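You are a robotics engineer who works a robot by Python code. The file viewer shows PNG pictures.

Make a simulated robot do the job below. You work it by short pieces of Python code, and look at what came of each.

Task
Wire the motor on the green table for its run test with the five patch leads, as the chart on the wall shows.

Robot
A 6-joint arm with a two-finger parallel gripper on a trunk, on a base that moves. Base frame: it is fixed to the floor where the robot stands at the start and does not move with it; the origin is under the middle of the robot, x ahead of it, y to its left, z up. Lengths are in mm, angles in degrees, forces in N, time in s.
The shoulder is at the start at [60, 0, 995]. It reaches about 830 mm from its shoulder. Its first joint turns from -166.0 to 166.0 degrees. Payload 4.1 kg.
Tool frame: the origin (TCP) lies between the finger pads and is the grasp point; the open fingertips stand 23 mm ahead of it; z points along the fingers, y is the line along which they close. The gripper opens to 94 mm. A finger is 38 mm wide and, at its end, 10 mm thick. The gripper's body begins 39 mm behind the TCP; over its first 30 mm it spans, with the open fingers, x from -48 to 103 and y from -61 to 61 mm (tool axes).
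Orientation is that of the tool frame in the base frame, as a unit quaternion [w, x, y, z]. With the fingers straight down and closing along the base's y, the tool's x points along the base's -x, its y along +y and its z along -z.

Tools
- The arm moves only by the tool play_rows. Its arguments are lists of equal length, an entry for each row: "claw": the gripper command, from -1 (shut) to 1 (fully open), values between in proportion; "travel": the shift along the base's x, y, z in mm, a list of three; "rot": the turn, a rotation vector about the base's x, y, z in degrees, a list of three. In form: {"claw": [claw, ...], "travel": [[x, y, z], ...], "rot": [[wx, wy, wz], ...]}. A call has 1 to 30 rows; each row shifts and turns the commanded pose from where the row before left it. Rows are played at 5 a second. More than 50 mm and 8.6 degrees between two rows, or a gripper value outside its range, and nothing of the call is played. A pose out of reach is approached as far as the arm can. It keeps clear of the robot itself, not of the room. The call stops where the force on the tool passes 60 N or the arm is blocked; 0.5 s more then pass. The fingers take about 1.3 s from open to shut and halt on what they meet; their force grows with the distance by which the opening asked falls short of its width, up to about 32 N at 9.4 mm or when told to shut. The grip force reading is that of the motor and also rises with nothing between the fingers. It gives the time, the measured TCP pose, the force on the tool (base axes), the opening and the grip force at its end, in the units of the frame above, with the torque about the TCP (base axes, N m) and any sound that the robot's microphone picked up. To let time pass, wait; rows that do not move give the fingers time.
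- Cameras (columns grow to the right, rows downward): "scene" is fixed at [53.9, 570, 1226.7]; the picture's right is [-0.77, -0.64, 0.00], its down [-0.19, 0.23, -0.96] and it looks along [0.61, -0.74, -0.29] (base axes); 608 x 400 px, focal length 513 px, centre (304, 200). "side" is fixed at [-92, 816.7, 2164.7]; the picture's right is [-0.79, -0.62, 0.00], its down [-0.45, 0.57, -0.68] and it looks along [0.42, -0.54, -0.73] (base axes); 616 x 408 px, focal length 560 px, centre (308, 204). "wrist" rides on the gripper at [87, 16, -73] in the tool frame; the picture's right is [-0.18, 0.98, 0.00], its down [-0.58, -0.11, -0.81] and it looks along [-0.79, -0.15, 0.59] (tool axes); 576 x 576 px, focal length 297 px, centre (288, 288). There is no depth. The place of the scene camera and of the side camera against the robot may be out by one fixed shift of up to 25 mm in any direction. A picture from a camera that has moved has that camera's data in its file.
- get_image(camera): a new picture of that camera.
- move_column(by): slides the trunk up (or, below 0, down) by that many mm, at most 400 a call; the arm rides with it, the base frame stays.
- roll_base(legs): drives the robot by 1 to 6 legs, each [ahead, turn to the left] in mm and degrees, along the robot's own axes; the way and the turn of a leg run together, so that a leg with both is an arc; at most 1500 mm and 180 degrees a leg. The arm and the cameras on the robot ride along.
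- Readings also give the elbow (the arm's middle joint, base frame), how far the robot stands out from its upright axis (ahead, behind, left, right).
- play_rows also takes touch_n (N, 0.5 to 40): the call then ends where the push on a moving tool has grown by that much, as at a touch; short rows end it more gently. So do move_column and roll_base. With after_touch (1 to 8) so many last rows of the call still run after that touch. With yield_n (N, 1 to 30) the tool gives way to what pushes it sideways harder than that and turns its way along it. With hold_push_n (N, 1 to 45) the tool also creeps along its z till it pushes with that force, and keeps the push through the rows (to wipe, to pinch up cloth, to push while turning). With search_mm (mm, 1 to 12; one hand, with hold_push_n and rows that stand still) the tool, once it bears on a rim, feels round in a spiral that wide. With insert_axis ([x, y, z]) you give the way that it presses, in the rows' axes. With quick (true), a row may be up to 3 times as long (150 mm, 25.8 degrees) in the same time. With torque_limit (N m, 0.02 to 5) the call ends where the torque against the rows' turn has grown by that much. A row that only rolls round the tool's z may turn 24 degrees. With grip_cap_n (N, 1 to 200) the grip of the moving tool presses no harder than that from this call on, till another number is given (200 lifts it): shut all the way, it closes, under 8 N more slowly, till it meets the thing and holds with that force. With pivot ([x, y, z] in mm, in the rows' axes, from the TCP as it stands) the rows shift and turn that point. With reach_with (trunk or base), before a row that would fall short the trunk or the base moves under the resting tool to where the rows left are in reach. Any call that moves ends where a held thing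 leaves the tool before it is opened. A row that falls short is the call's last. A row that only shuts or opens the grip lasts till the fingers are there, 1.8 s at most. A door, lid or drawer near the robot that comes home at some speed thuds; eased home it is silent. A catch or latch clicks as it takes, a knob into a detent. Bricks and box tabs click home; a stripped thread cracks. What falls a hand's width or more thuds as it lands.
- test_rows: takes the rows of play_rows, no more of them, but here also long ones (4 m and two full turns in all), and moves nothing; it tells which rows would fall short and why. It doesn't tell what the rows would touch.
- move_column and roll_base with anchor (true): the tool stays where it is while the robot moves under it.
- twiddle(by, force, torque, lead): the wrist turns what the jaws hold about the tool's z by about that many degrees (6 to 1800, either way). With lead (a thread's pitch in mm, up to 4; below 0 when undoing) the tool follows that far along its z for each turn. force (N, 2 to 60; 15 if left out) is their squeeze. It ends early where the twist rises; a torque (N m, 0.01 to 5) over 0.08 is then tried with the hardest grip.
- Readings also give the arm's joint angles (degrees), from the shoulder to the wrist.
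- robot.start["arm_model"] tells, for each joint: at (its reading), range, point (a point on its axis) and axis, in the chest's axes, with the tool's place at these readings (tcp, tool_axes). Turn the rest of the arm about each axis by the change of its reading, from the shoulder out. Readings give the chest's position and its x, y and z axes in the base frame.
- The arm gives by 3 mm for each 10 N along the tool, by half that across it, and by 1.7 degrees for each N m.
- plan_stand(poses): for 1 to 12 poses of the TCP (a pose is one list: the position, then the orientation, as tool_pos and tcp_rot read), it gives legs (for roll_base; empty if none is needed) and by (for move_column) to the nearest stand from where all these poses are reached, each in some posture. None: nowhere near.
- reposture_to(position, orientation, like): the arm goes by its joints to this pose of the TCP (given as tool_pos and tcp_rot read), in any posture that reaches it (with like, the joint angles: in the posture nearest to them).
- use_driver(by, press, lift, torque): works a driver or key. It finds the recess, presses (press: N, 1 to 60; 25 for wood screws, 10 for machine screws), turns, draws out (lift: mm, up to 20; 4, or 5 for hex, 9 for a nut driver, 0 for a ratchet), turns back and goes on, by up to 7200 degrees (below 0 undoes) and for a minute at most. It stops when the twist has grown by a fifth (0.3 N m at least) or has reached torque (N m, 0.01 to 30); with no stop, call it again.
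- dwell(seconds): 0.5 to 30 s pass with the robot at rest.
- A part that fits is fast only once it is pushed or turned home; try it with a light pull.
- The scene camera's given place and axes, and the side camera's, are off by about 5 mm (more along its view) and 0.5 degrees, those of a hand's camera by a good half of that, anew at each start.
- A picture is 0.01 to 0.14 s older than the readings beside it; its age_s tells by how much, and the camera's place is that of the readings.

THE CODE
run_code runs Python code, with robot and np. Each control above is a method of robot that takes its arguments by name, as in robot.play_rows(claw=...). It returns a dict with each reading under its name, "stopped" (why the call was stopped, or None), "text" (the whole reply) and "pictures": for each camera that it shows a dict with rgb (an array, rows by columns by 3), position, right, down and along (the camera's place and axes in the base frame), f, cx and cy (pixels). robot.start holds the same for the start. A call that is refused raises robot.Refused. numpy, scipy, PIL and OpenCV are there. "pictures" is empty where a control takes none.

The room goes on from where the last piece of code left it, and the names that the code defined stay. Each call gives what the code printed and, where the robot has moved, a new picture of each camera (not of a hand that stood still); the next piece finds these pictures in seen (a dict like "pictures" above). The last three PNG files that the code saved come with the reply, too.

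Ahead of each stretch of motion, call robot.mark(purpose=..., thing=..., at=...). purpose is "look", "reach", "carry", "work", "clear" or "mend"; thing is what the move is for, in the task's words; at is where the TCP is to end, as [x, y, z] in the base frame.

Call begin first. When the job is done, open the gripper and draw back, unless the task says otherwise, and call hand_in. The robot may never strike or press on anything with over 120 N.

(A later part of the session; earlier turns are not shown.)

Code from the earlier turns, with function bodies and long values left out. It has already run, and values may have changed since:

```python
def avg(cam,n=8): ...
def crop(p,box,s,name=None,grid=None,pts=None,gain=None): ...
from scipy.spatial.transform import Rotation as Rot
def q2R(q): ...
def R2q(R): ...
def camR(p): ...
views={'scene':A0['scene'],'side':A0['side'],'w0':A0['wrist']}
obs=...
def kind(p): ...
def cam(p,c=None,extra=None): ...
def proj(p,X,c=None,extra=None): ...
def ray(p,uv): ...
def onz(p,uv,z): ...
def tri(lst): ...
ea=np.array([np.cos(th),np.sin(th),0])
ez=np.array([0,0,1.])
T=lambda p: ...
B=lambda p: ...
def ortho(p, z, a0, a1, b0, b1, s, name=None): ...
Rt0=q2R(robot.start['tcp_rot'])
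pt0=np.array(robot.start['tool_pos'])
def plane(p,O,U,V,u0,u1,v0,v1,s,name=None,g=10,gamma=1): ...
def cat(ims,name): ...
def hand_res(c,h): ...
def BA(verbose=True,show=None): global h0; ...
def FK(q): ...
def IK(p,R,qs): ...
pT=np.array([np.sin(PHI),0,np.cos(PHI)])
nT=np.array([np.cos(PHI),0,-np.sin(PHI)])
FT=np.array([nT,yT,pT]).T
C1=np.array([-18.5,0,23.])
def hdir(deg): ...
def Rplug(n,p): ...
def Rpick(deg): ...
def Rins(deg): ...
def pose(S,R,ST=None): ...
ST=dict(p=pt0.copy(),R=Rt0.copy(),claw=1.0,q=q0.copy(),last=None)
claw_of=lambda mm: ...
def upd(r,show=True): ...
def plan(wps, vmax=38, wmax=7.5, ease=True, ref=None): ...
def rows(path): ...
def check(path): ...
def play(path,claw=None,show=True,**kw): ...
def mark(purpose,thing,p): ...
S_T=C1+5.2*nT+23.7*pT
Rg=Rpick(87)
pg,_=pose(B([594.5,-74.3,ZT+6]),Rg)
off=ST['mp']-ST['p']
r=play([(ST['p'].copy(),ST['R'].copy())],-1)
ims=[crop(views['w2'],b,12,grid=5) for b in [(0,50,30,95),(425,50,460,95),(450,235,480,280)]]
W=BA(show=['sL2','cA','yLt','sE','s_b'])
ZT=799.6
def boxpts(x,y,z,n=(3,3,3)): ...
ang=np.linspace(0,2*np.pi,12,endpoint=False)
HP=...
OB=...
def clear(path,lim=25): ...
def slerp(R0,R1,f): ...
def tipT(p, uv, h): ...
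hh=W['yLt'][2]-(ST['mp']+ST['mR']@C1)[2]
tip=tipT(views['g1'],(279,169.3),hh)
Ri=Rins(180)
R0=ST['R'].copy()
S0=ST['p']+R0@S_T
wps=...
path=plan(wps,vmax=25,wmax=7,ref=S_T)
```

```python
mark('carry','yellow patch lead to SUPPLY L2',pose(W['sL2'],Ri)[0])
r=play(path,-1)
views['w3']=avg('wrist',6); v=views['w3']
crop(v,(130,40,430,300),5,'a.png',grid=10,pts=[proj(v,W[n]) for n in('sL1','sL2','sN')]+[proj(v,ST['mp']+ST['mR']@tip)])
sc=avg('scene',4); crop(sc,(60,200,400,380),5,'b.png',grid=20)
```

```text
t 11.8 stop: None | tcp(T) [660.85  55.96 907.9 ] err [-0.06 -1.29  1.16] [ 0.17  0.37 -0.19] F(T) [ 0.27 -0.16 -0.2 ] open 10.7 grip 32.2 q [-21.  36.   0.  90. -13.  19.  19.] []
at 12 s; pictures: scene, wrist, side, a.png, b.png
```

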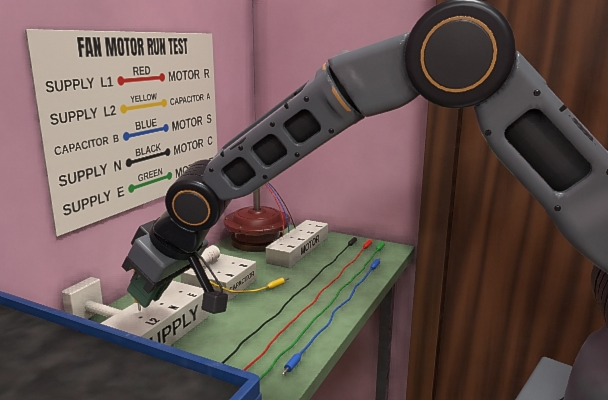

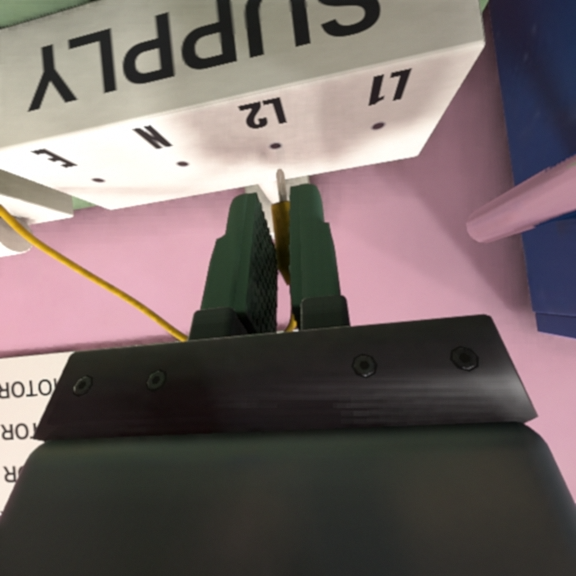

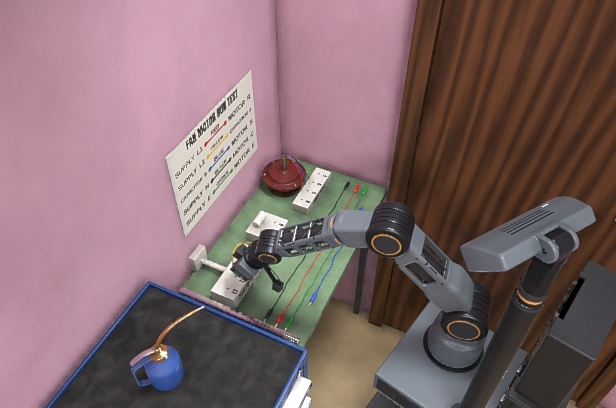

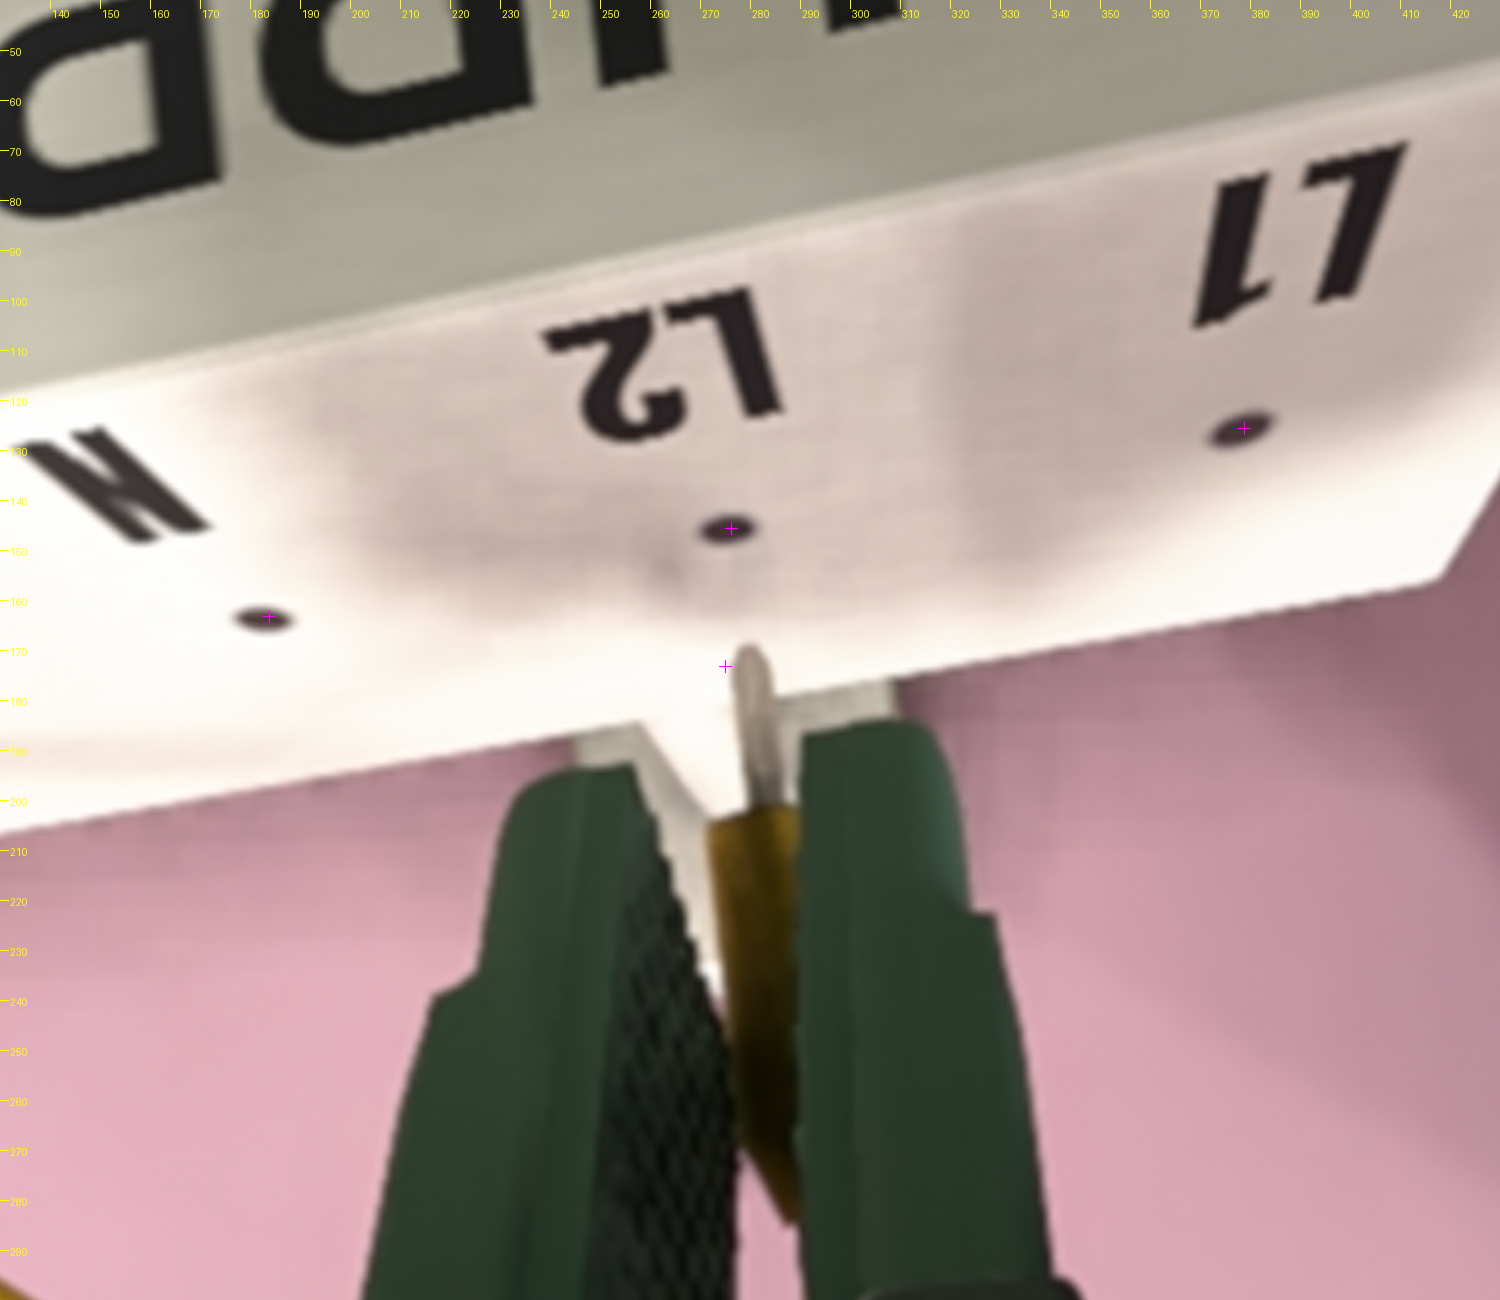

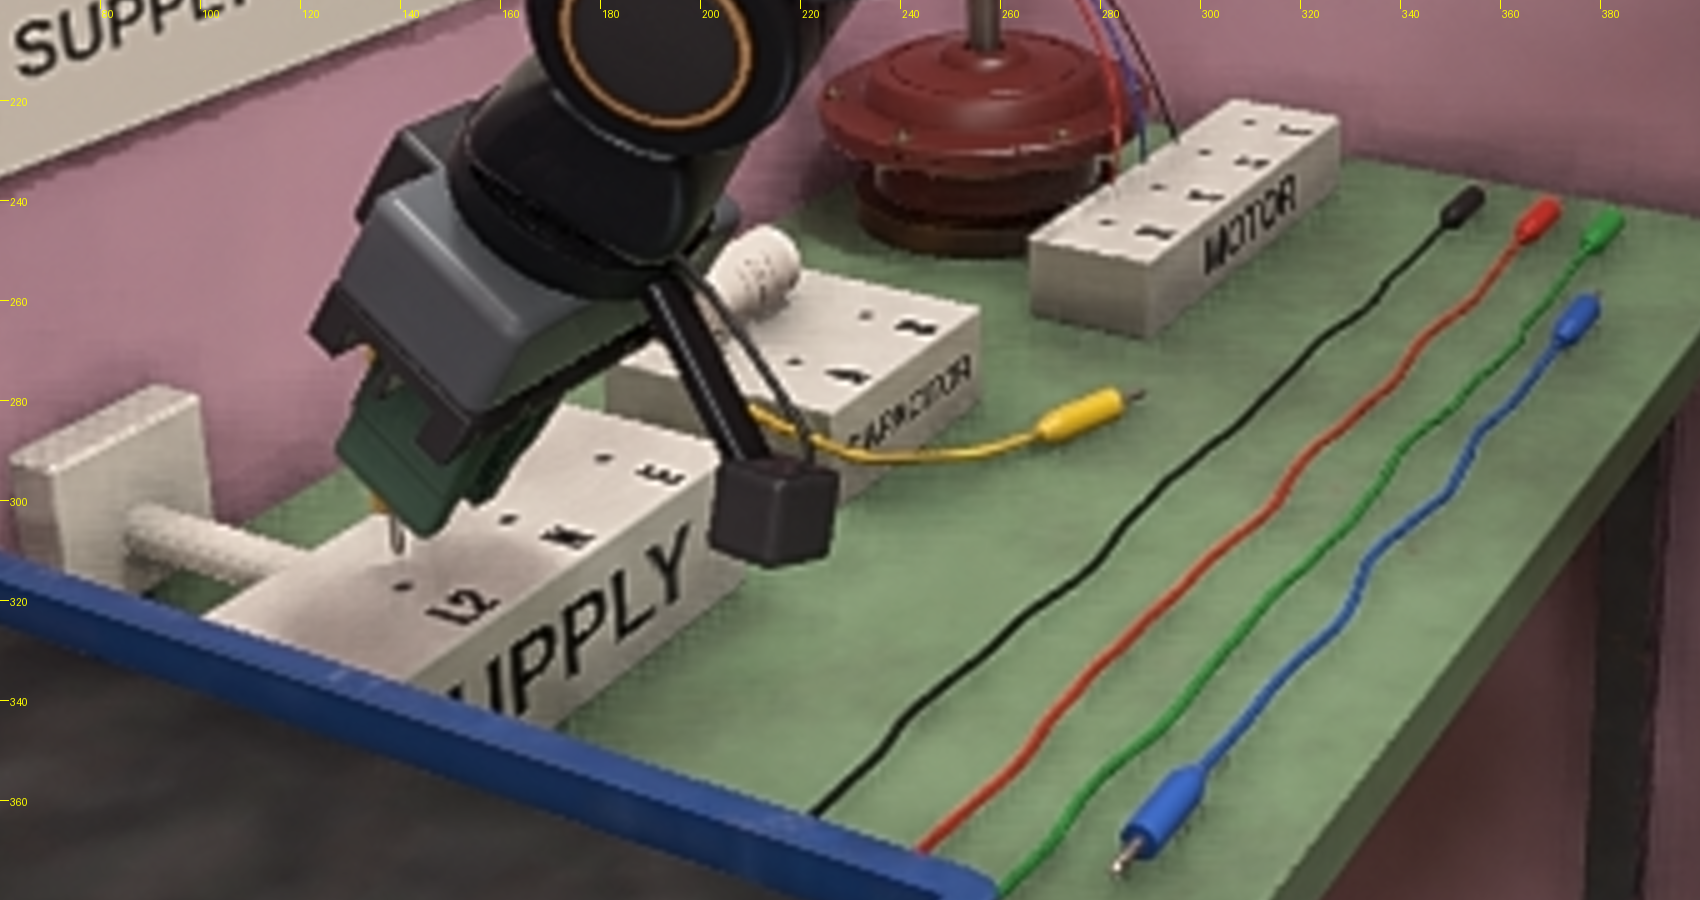

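```python
print(v['read'])
for k in ['w0','w1','w2','g1','w3']:
    print(k,views[k]['position'],camR(views[k])[:,2]*100)
Rc0=Rt0.T@camR(views['w0']); tc0=(np.array(views['w0']['position'])-pt0)@Rt0
print(tc0,Rc0)
def toolof(v):
    R=camR(v)@Rc0.T; return np.array(v['position'])-R@tc0,R
p_,R_=toolof(v); print(T(p_),T(ST['mp']),T(ST['p']),np.degrees(Rot.from_matrix(R_@ST['R'].T).as_rotvec()))
print(T(toolof(views['g1'])[0]),T(toolof(views['w2'])[0]),T(toolof(views['w1'])[0]))
```

```text
{'stopped': None, 'text': 'taken', 'taken': ''}
w0 [ 276.2   31.8 1269.1] [ 79.25 -14.87 -59.15]
w1 [618.2  21.1 997.5] [-15.25   0.27 -98.83]
w2 [618.5  22.5 942.1] [-15.35   0.33 -98.81]
g1 [618.6  22.5 942.1] [-15.33   0.32 -98.82]
w3 [515.6 193.3 917. ] [99.66  7.42 -3.47]
[ 87.8  15.5 -73.3] [[-0.18 -0.58 -0.79]
 [ 0.98 -0.11 -0.15]
 [-0.   -0.81  0.59]]
[659.63  57.75 906.77] [660.85  55.96 907.9 ] [660.9   57.24 906.74] [ 0.2   0.29 -0.09]
[ 592.83 -105.64  828.16] [ 592.72 -105.61  828.17] [ 592.3  -107.03  883.53]
at 12 s; pictures: none, as the robot has not moved
```

```python
def blob(v,uv,rx=9,ry=6):
    a=np.asarray(v['rgb']).astype(float).mean(2); u,w=uv
    for it in range(2):
        x0,y0=int(round(u-rx)),int(round(w-ry)); sub=a[y0:y0+2*ry,x0:x0+2*rx]
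        bg=np.percentile(sub,65); m=np.clip((bg-sub)/(bg-sub.min())-.25,0,.5)
        yy,xx=np.mgrid[:2*ry,:2*rx]; u=x0+.5+(m*xx).sum()/m.sum(); w=y0+.5+(m*yy).sum()/m.sum()
    return (round(u,2),round(w,2))
obs['w3']={n:blob(v,proj(v,W[n])) for n in('sL1','sL2','sN','sE')}; print(obs['w3'])
W=BA(show=['sL1','sL2','sN','cA','yLt','sE','s_b'])
def tipT(v,uv,h):
    pm,Rm=toolof(v); t,d=ray(v,uv); t=(t-pm)@Rm; d=d@Rm
    return t+d*((C1@nT+h)-t@nT)/(d@nT)
pm,Rm=toolof(views['g1']); hh=W['yLt'][2]-(pm+Rm@C1)[2]; print(hh)
tip=tipT(v,(279.8,168.8),hh); pm,Rm=toolof(v); tw=pm+Rm@tip; print((tip-C1)@FT,'tip',T(tw))
hole=onz(v,obs['w3']['sL2'],W['sL2'][2]); print('hole',T(hole))
print(proj(sc,tw),T(tri([(v,(279.8,168.8)),(sc,(139.7,310.8))])))
crop(sc,(125,290,160,325),24,'b.png',grid=5,pts=[proj(sc,tw),proj(sc,W['sL2']),proj(sc,tw+15*ez)])
```

```text
{'sL1': (np.float64(378.27), np.float64(125.94)), 'sL2': (np.float64(275.54), np.float64(146.0)), 'sN': (np.float64(182.78), np.float64(163.94)), 'sE': (np.float64(98.4), np.float64(180.28))}
23.4 269 {'scene': array([-3.87,  3.66,  6.08, -0.09,  0.49, -0.02]), 'side': array([-6.62,  8.53,  5.23,  0.13, -0.08, -0.06]), 'wrist': array([ 2.88, -0.11,  7.51, -0.01, -0.05,  0.2 ])} [0.24 0.5  0.53 0.1  0.09 0.07]
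cA [ 683.86 -138.02  837.97] [0.57 0.48 0.84] [0.2, 0.1, 0.2, 1.2]
sE [683.38 -32.82 848.18] [0.37 0.48 0.52] [0.1, 0.2, 0.3, 1.3, 0.4]
sL1 [683.6  102.03 848.1 ] [0.68 0.52 0.55] [0.0, 0.2]
sL2 [683.65  57.01 848.12] [0.63 0.43 0.55] [0.1, 0.1, 0.3]
sN [683.55  12.07 848.14] [0.55 0.44 0.54] [0.2, 0.1, 0.1, 0.3]
s_b [650.63 -59.23 798.72] [0.43 0.58 0.99] [0.1, 0.6, 1.8, 1.6]
yLt [594.09 -59.09 805.05] [0.38 0.5  0.65] [0.6, 0.5, 1.0, 1.0, 1.4]
5.235850443779782
[ 5.24 -0.14 39.16] tip [682.54  57.8  859.28]
hole [683.73  56.89 848.12]
[140.13 310.98] [683.53  57.62 859.03]
at 12 s; pictures: b.png
```

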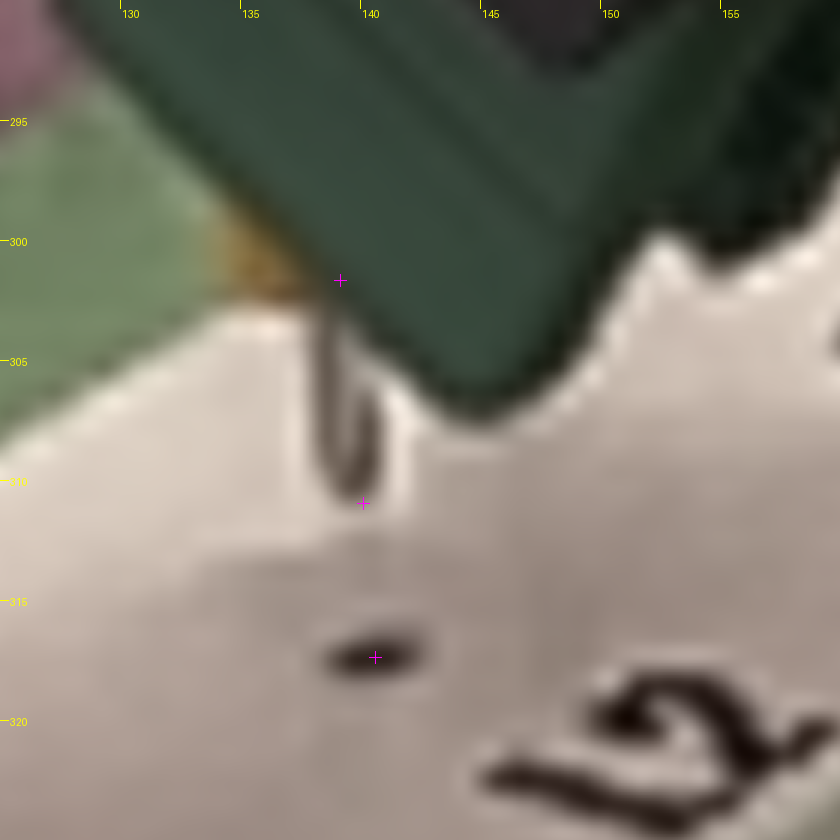

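```python
def tipnow(n=3):
    v=avg('wrist',n); pm,Rm=toolof(v); return v,pm+Rm@tip
p0=ST['p']+B([0.7,-0.8,0]); H=11.1
mark('work','yellow patch lead into SUPPLY L2',p0-(H+15)*ez)
r=play([(p0-k*ez,Ri) for k in (4,8,10,12,14,16,18,20,22,24,25,26)],-1,touch_n=5)
v,tw=tipnow(); print(T(tw)-T(W['sL2']), r['wrist_torque'])
crop(v,(220,130,350,260),8,'a.png',grid=10,pts=[proj(v,W['sL2']),proj(v,tw)])
```

```text
t 14.4 stop: stopped in row 11: the force on the tool changed by as much as was asked; the commanded pose now lies on the row's line, as far along as the tool got | tcp(T) [659.24  56.12 886.2 ] err [0. 0. 0.] [0. 0. 0.] F(T) [-1.25  1.72  1.4 ] open 10.7 grip 31.7 q [-21.  38.   0.  91. -15.  17.  21.] []
[  0.5    0.69 -10.38] [0.12, 0.02, 0.04]
at 14 s; pictures: scene, wrist, side, a.png
```

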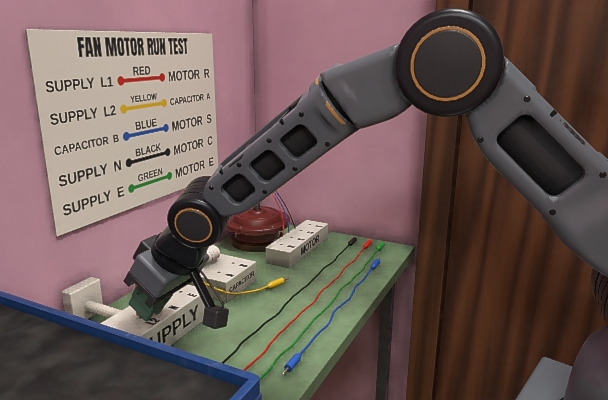

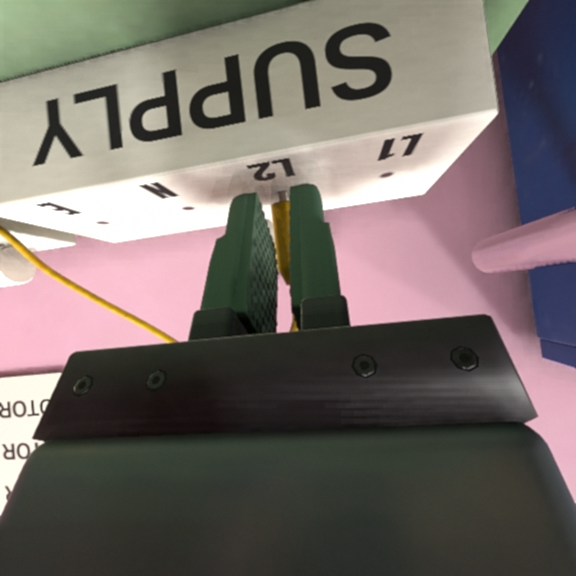

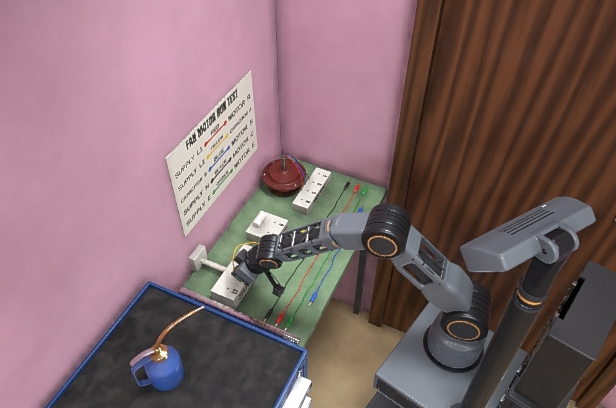

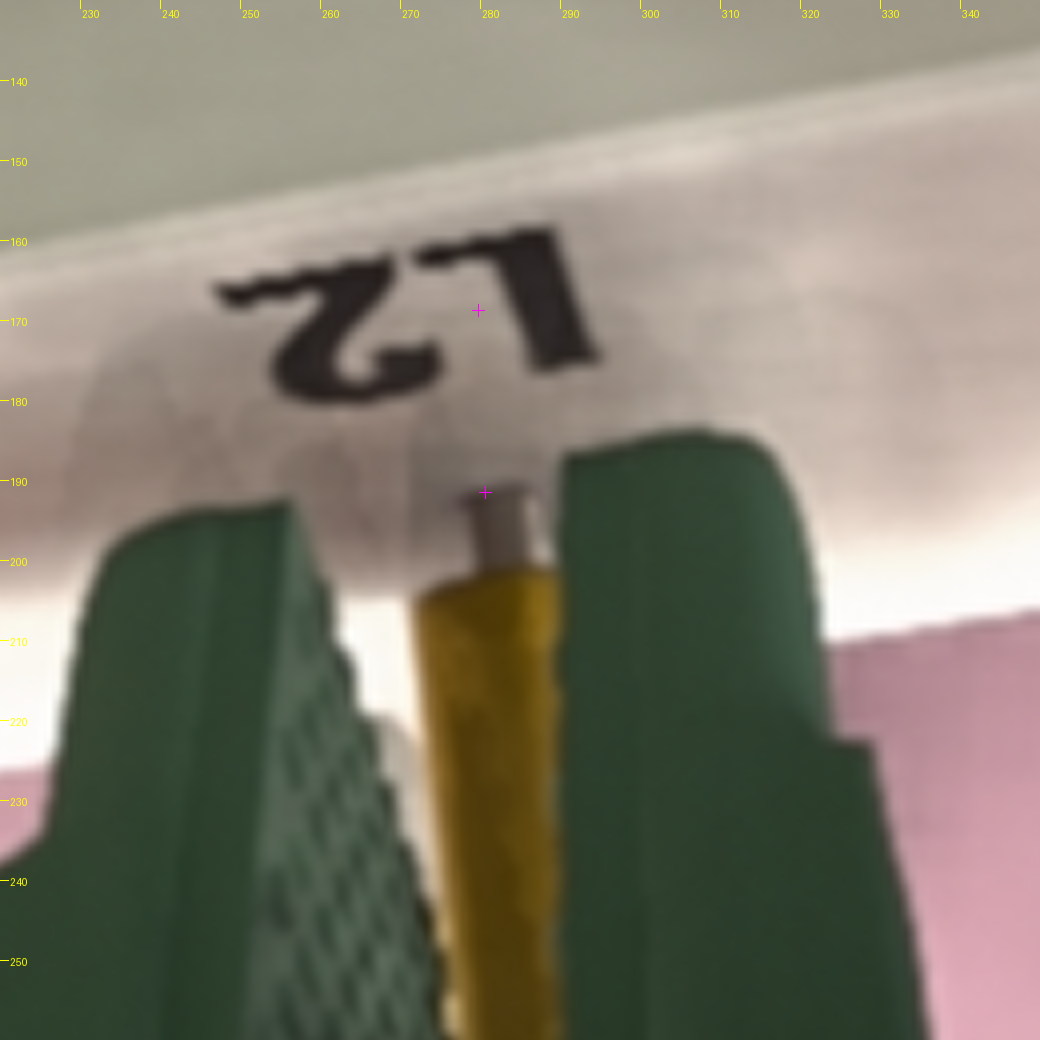

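```python
p0=ST['p'].copy();R0=ST['R'].copy()
dn=-ez+0.15*ea
for k in (3,5.5,7.5,9):
    r=play([(p0+k*dn,R0)],-1)
    v,tw=tipnow(1); print('   depth',T(tw)-T(W['sL2']), T(r['wrist_torque']))
    if r['wrist_force'][2]>16: break
v=avg('wrist',4)
crop(v,(220,130,350,260),8,'a.png',grid=10,pts=[proj(v,W['sL2']),proj(v,tw)])
```

```text
t 14.8 stop: None | tcp(T) [659.12  56.04 886.1 ] err [-0.57 -0.08  2.9 ] [ 0.07 -0.36 -0.11] F(T) [-3.8  2.2  3.5] open 10.7 grip 31.6 q [-21.  38.   0.  91. -15.  16.  21.] []
   depth [-0.48 -0.5  -9.29] [0.09 0.01 0.01]
t 15.4 stop: None | tcp(T) [660.17  57.04 885.9 ] err [0.1  0.92 5.2 ] [ 0.31 -0.47 -0.03] F(T) [-2.93  2.42  8.1 ] open 10.7 grip 31.7 q [-21.  38.   0.  91. -15.  16.  21.] []
   depth [  0.19   1.08 -10.1 ] [ 0.07 -0.04  0.05]
t 15.9 stop: None | tcp(T) [659.78  57.12 885.6 ] err [-0.59  1.01  6.9 ] [ 0.24 -0.81 -0.08] F(T) [-2.23  1.02  9.1 ] open 10.7 grip 32.2 q [-21.  38.   0.  91. -16.  16.  22.] []
   depth [ -0.28   0.93 -10.51] [ 0.09 -0.11  0.05]
t 16.4 stop: None | tcp(T) [660.34  55.97 883.8 ] err [-0.26 -0.15  6.6 ] [ 0.46 -0.82  0.  ] F(T) [-2.36  1.36 10.6 ] open 10.7 grip 31.8 q [-21.  39.   0.  91. -16.  15.  22.] []
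   depth [  0.55   1.09 -10.7 ] [ 0.04 -0.14  0.04]
at 16 s; pictures: scene, wrist, side, a.png
```

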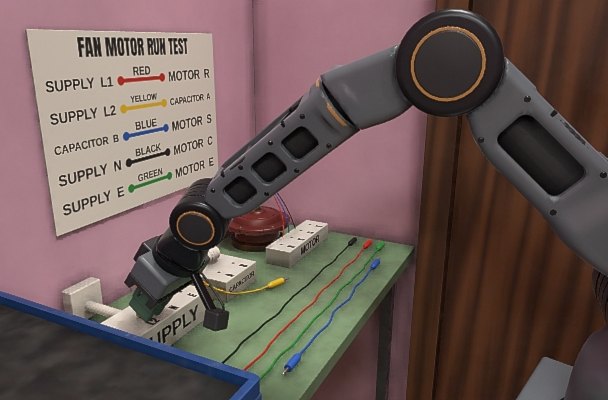

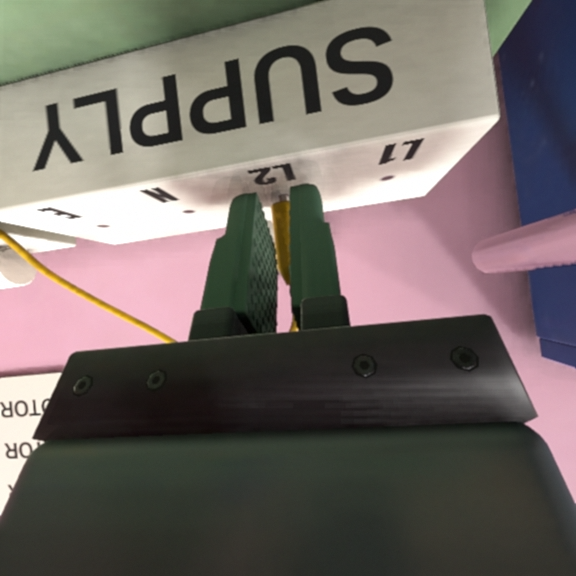

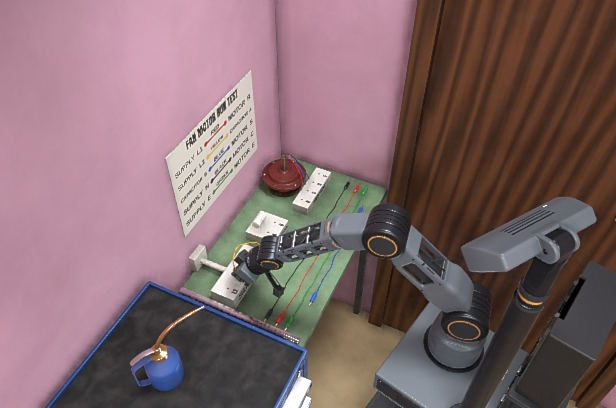

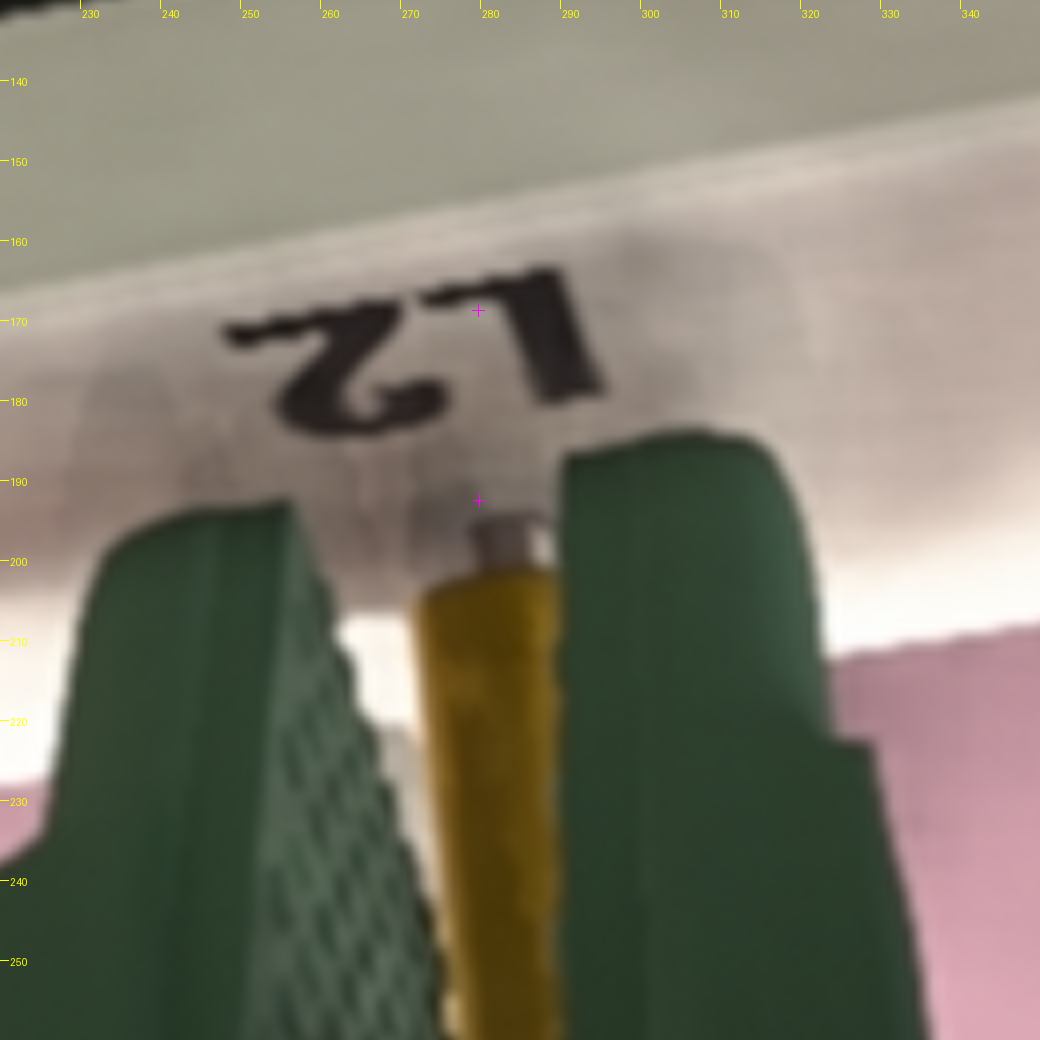

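```python
p1=ST['p']+B([-.6,.5,0]); ims=[]
for k in (4,7,10):
    r=play([(p1-k*ez,R0)],-1)
    v,tw=tipnow(2); print('   depth',T(tw)-T(W['sL2']), T(r['wrist_torque'])); ims.append(crop(v,(255,160,310,230),10,grid=10))
    if r['wrist_force'][2]>17: break
cat(ims,'a.png')
```

```text
t 16.8 stop: None | tcp(T) [660.46  56.05 881.  ] err [ 0.46 -0.57  7.8 ] [ 0.17 -0.93 -0.23] F(T) [-2.37 -0.48 10.1 ] open 10.7 grip 31.7 q [-21.  39.   0.  91. -17.  15.  23.] [('heard', 'snap')]
   depth [  0.71   1.74 -14.18] [-0.01 -0.17 -0.02]
t 17.2 stop: None | tcp(T) [660.26  56.09 880.9 ] err [ 0.27 -0.53 10.7 ] [ 0.17 -1.18 -0.11] F(T) [-3.88  0.99 14.6 ] open 10.7 grip 31.9 q [-21.  39.   0.  92. -18.  15.  24.] []
   depth [ -0.58   0.84 -15.72] [ 0.01 -0.2  -0.02]
t 17.6 stop: None | tcp(T) [660.46  56.05 880.7 ] err [ 0.46 -0.57 13.5 ] [ 0.39 -1.52  0.06] F(T) [-7.01  1.19 20.7 ] open 10.7 grip 31.9 q [-21.  39.   0.  92. -18.  14.  24.] []
   depth [  1.15  -0.17 -15.93] [-0.02 -0.34  0.02]
at 18 s; pictures: scene, wrist, side, a.png
```

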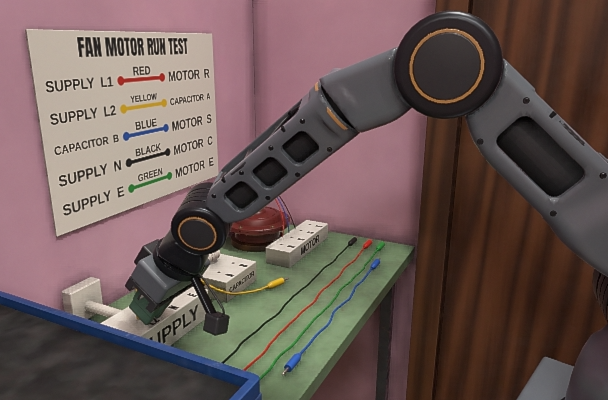

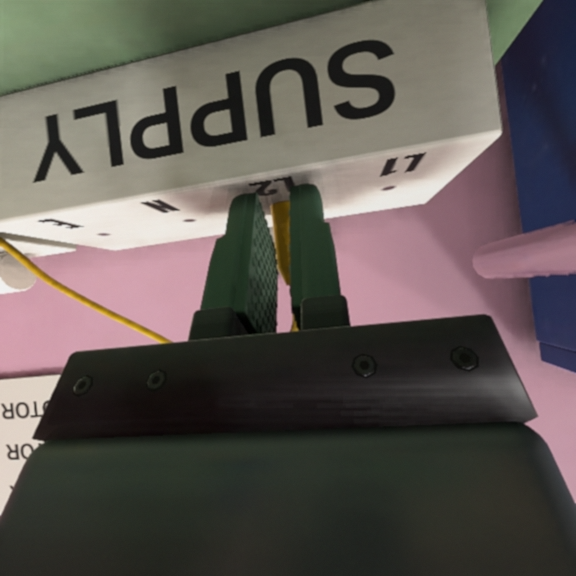

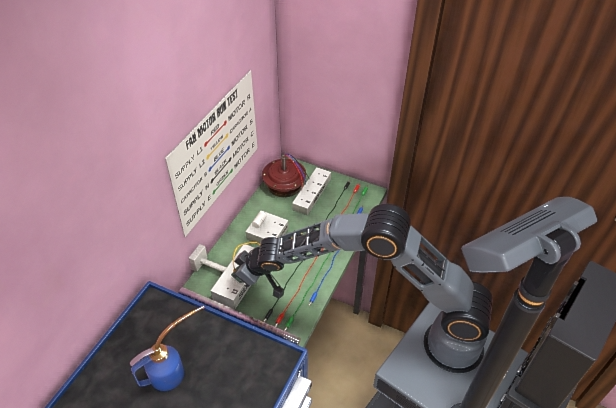

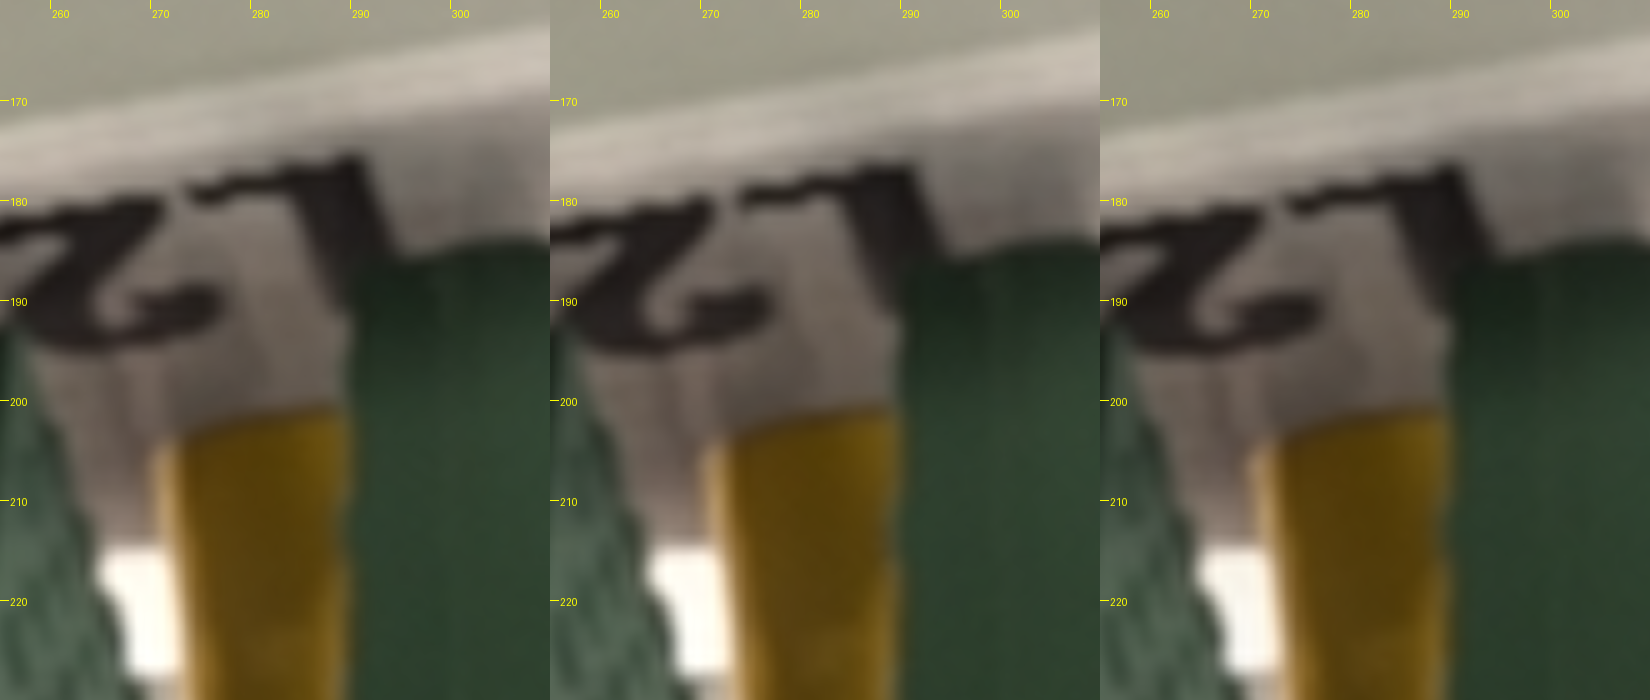

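```python
pn=np.array([ST['p'][0],ST['p'][1],881.0])
r=play([(pn-5*ez,R0),(pn+1*ez,R0),(pn+3*ez,R0)],-1)
v,tw=tipnow(2); print('   depth',T(tw)-T(W['sL2'])); crop(v,(255,160,310,230),10,'a.png',grid=10)
sc=avg('scene',4); sd=avg('side',4)
cat([ortho(x,805.3,540,700,-290,-50,3.5) for x in(sc,sd)],'b.png')
```

```text
t 18.5 stop: None | tcp(T) [662.08  55.98 881.1 ] err [ 2.09 -0.64 -2.9 ] [-0.24  0.19 -0.06] F(T) [-0.56  1.15 -9.6 ] open 10.7 grip 31.9 q [-21.  39.   0.  91. -15.  17.  21.] []
   depth [ -0.21   1.15 -15.2 ]
at 19 s; pictures: scene, wrist, side, a.png, b.png
```

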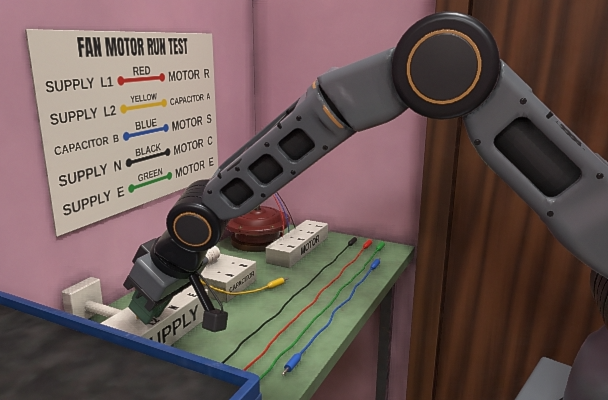

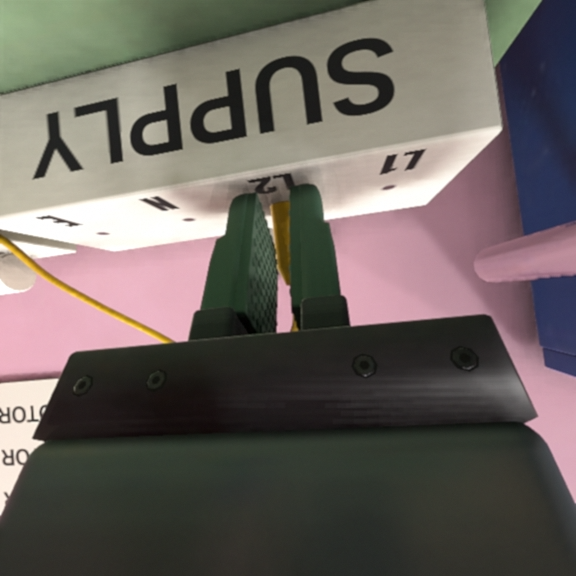

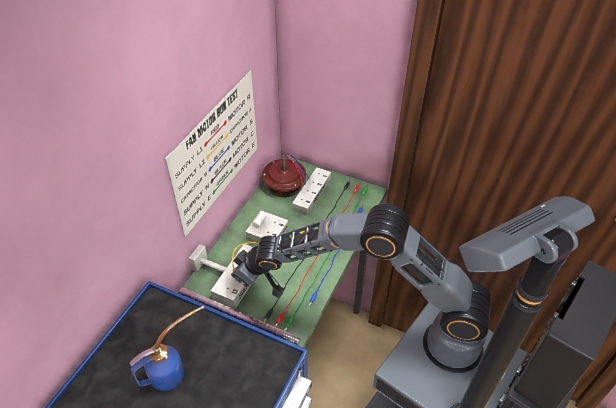

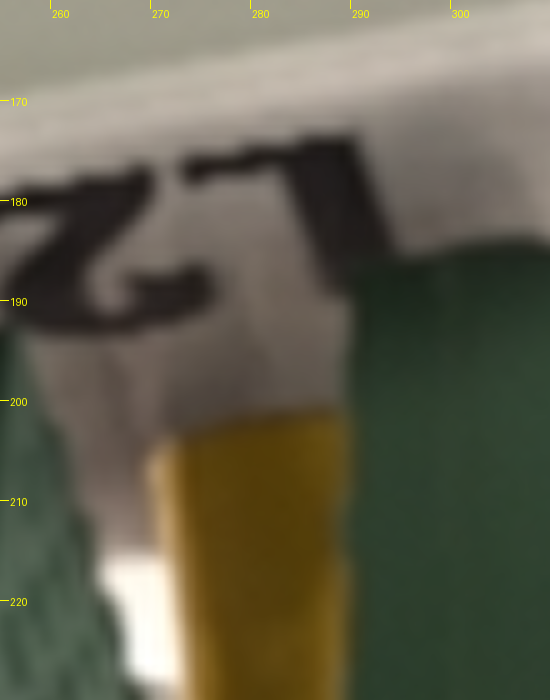

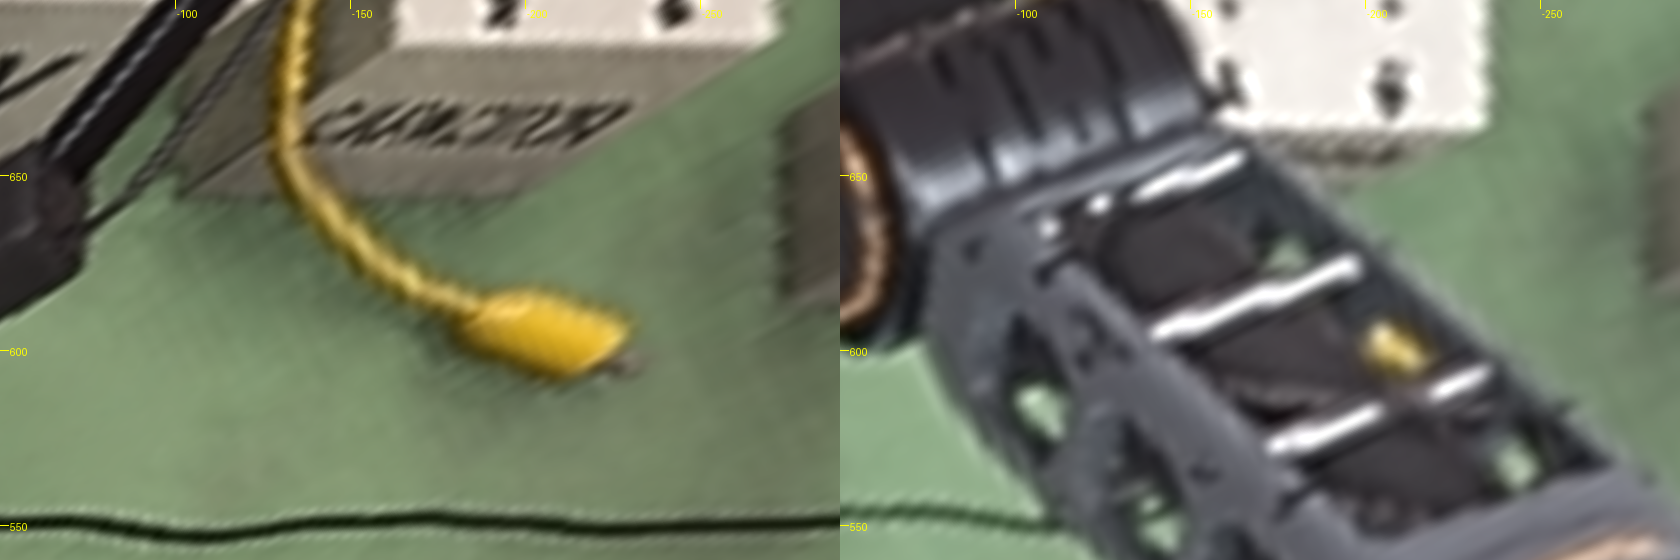

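```python
def addplug(n):
    c=T(W[n]); OB['plug_'+n]=((c[0]-6,c[0]+6),(c[1]-6,c[1]+6),(c[2],c[2]+45))
addplug('sL2')
Rg=Rpick(-93); pg,_=pose(B([596,-219,ZT+5.6]),Rg)
mark('clear','yellow patch lead, first plug',pn+B([-40,0,35]))
r=play([(pn+0.5*ez,R0),(pn+0.5*ez,R0)],claw_of(26))
wps=[(pn+B([-35,0,28]),R0),(B([580,-60,935]),slerp(R0,Rg,.45)),(pg+50*ez,Rg)]
path=plan(wps,vmax=30,wmax=7.5); check(path); clear(path)
mark('reach','yellow patch lead, second plug',pg)
n=len(path); r=play(path,[claw_of(26)]*4+[claw_of(44)]*(n-4))
v=avg('wrist',4); sc=avg('scene',4); sd=avg('side',4)
ortho(v,805.3,530,690,-290,-130,6,'a.png'); crop(sc,(100,200,400,380),5,'b.png',grid=20); crop(sd,(200,180,350,310),8,'c.png',grid=20)
```

```text
t 19.4 stop: None | tcp(T) [660.01  56.77 883.4 ] err [0.01 0.15 1.9 ] [-0.29 -0.4  -0.1 ] F(T) [ 0.25 -0.26 -0.4 ] open 25.8 grip 0.1 q [-21.  39.   0.  91. -17.  16.  23.] []
19 rows; max dq [2. 5. 0. 5. 5. 6. 9.] min|q5| 16 end [-10.  51.   0.  79. -62.  69. -56.]
{('finger', 'supply'): 14.3, ('finger', 'plug_sL2'): 1.5}
t 23.6 stop: None | tcp(T) [ 600.1  -187.01  878.5 ] err [2.43 0.1  0.15] [ 0.38  0.41 -0.03] F(T) [ 0.08 -0.53 -0.5 ] open 43.7 grip 0.1 q [-10.  51.   0.  78. -61.  69. -57.] []
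at 24 s; pictures: scene, wrist, side, a.png, b.png, c.png
```

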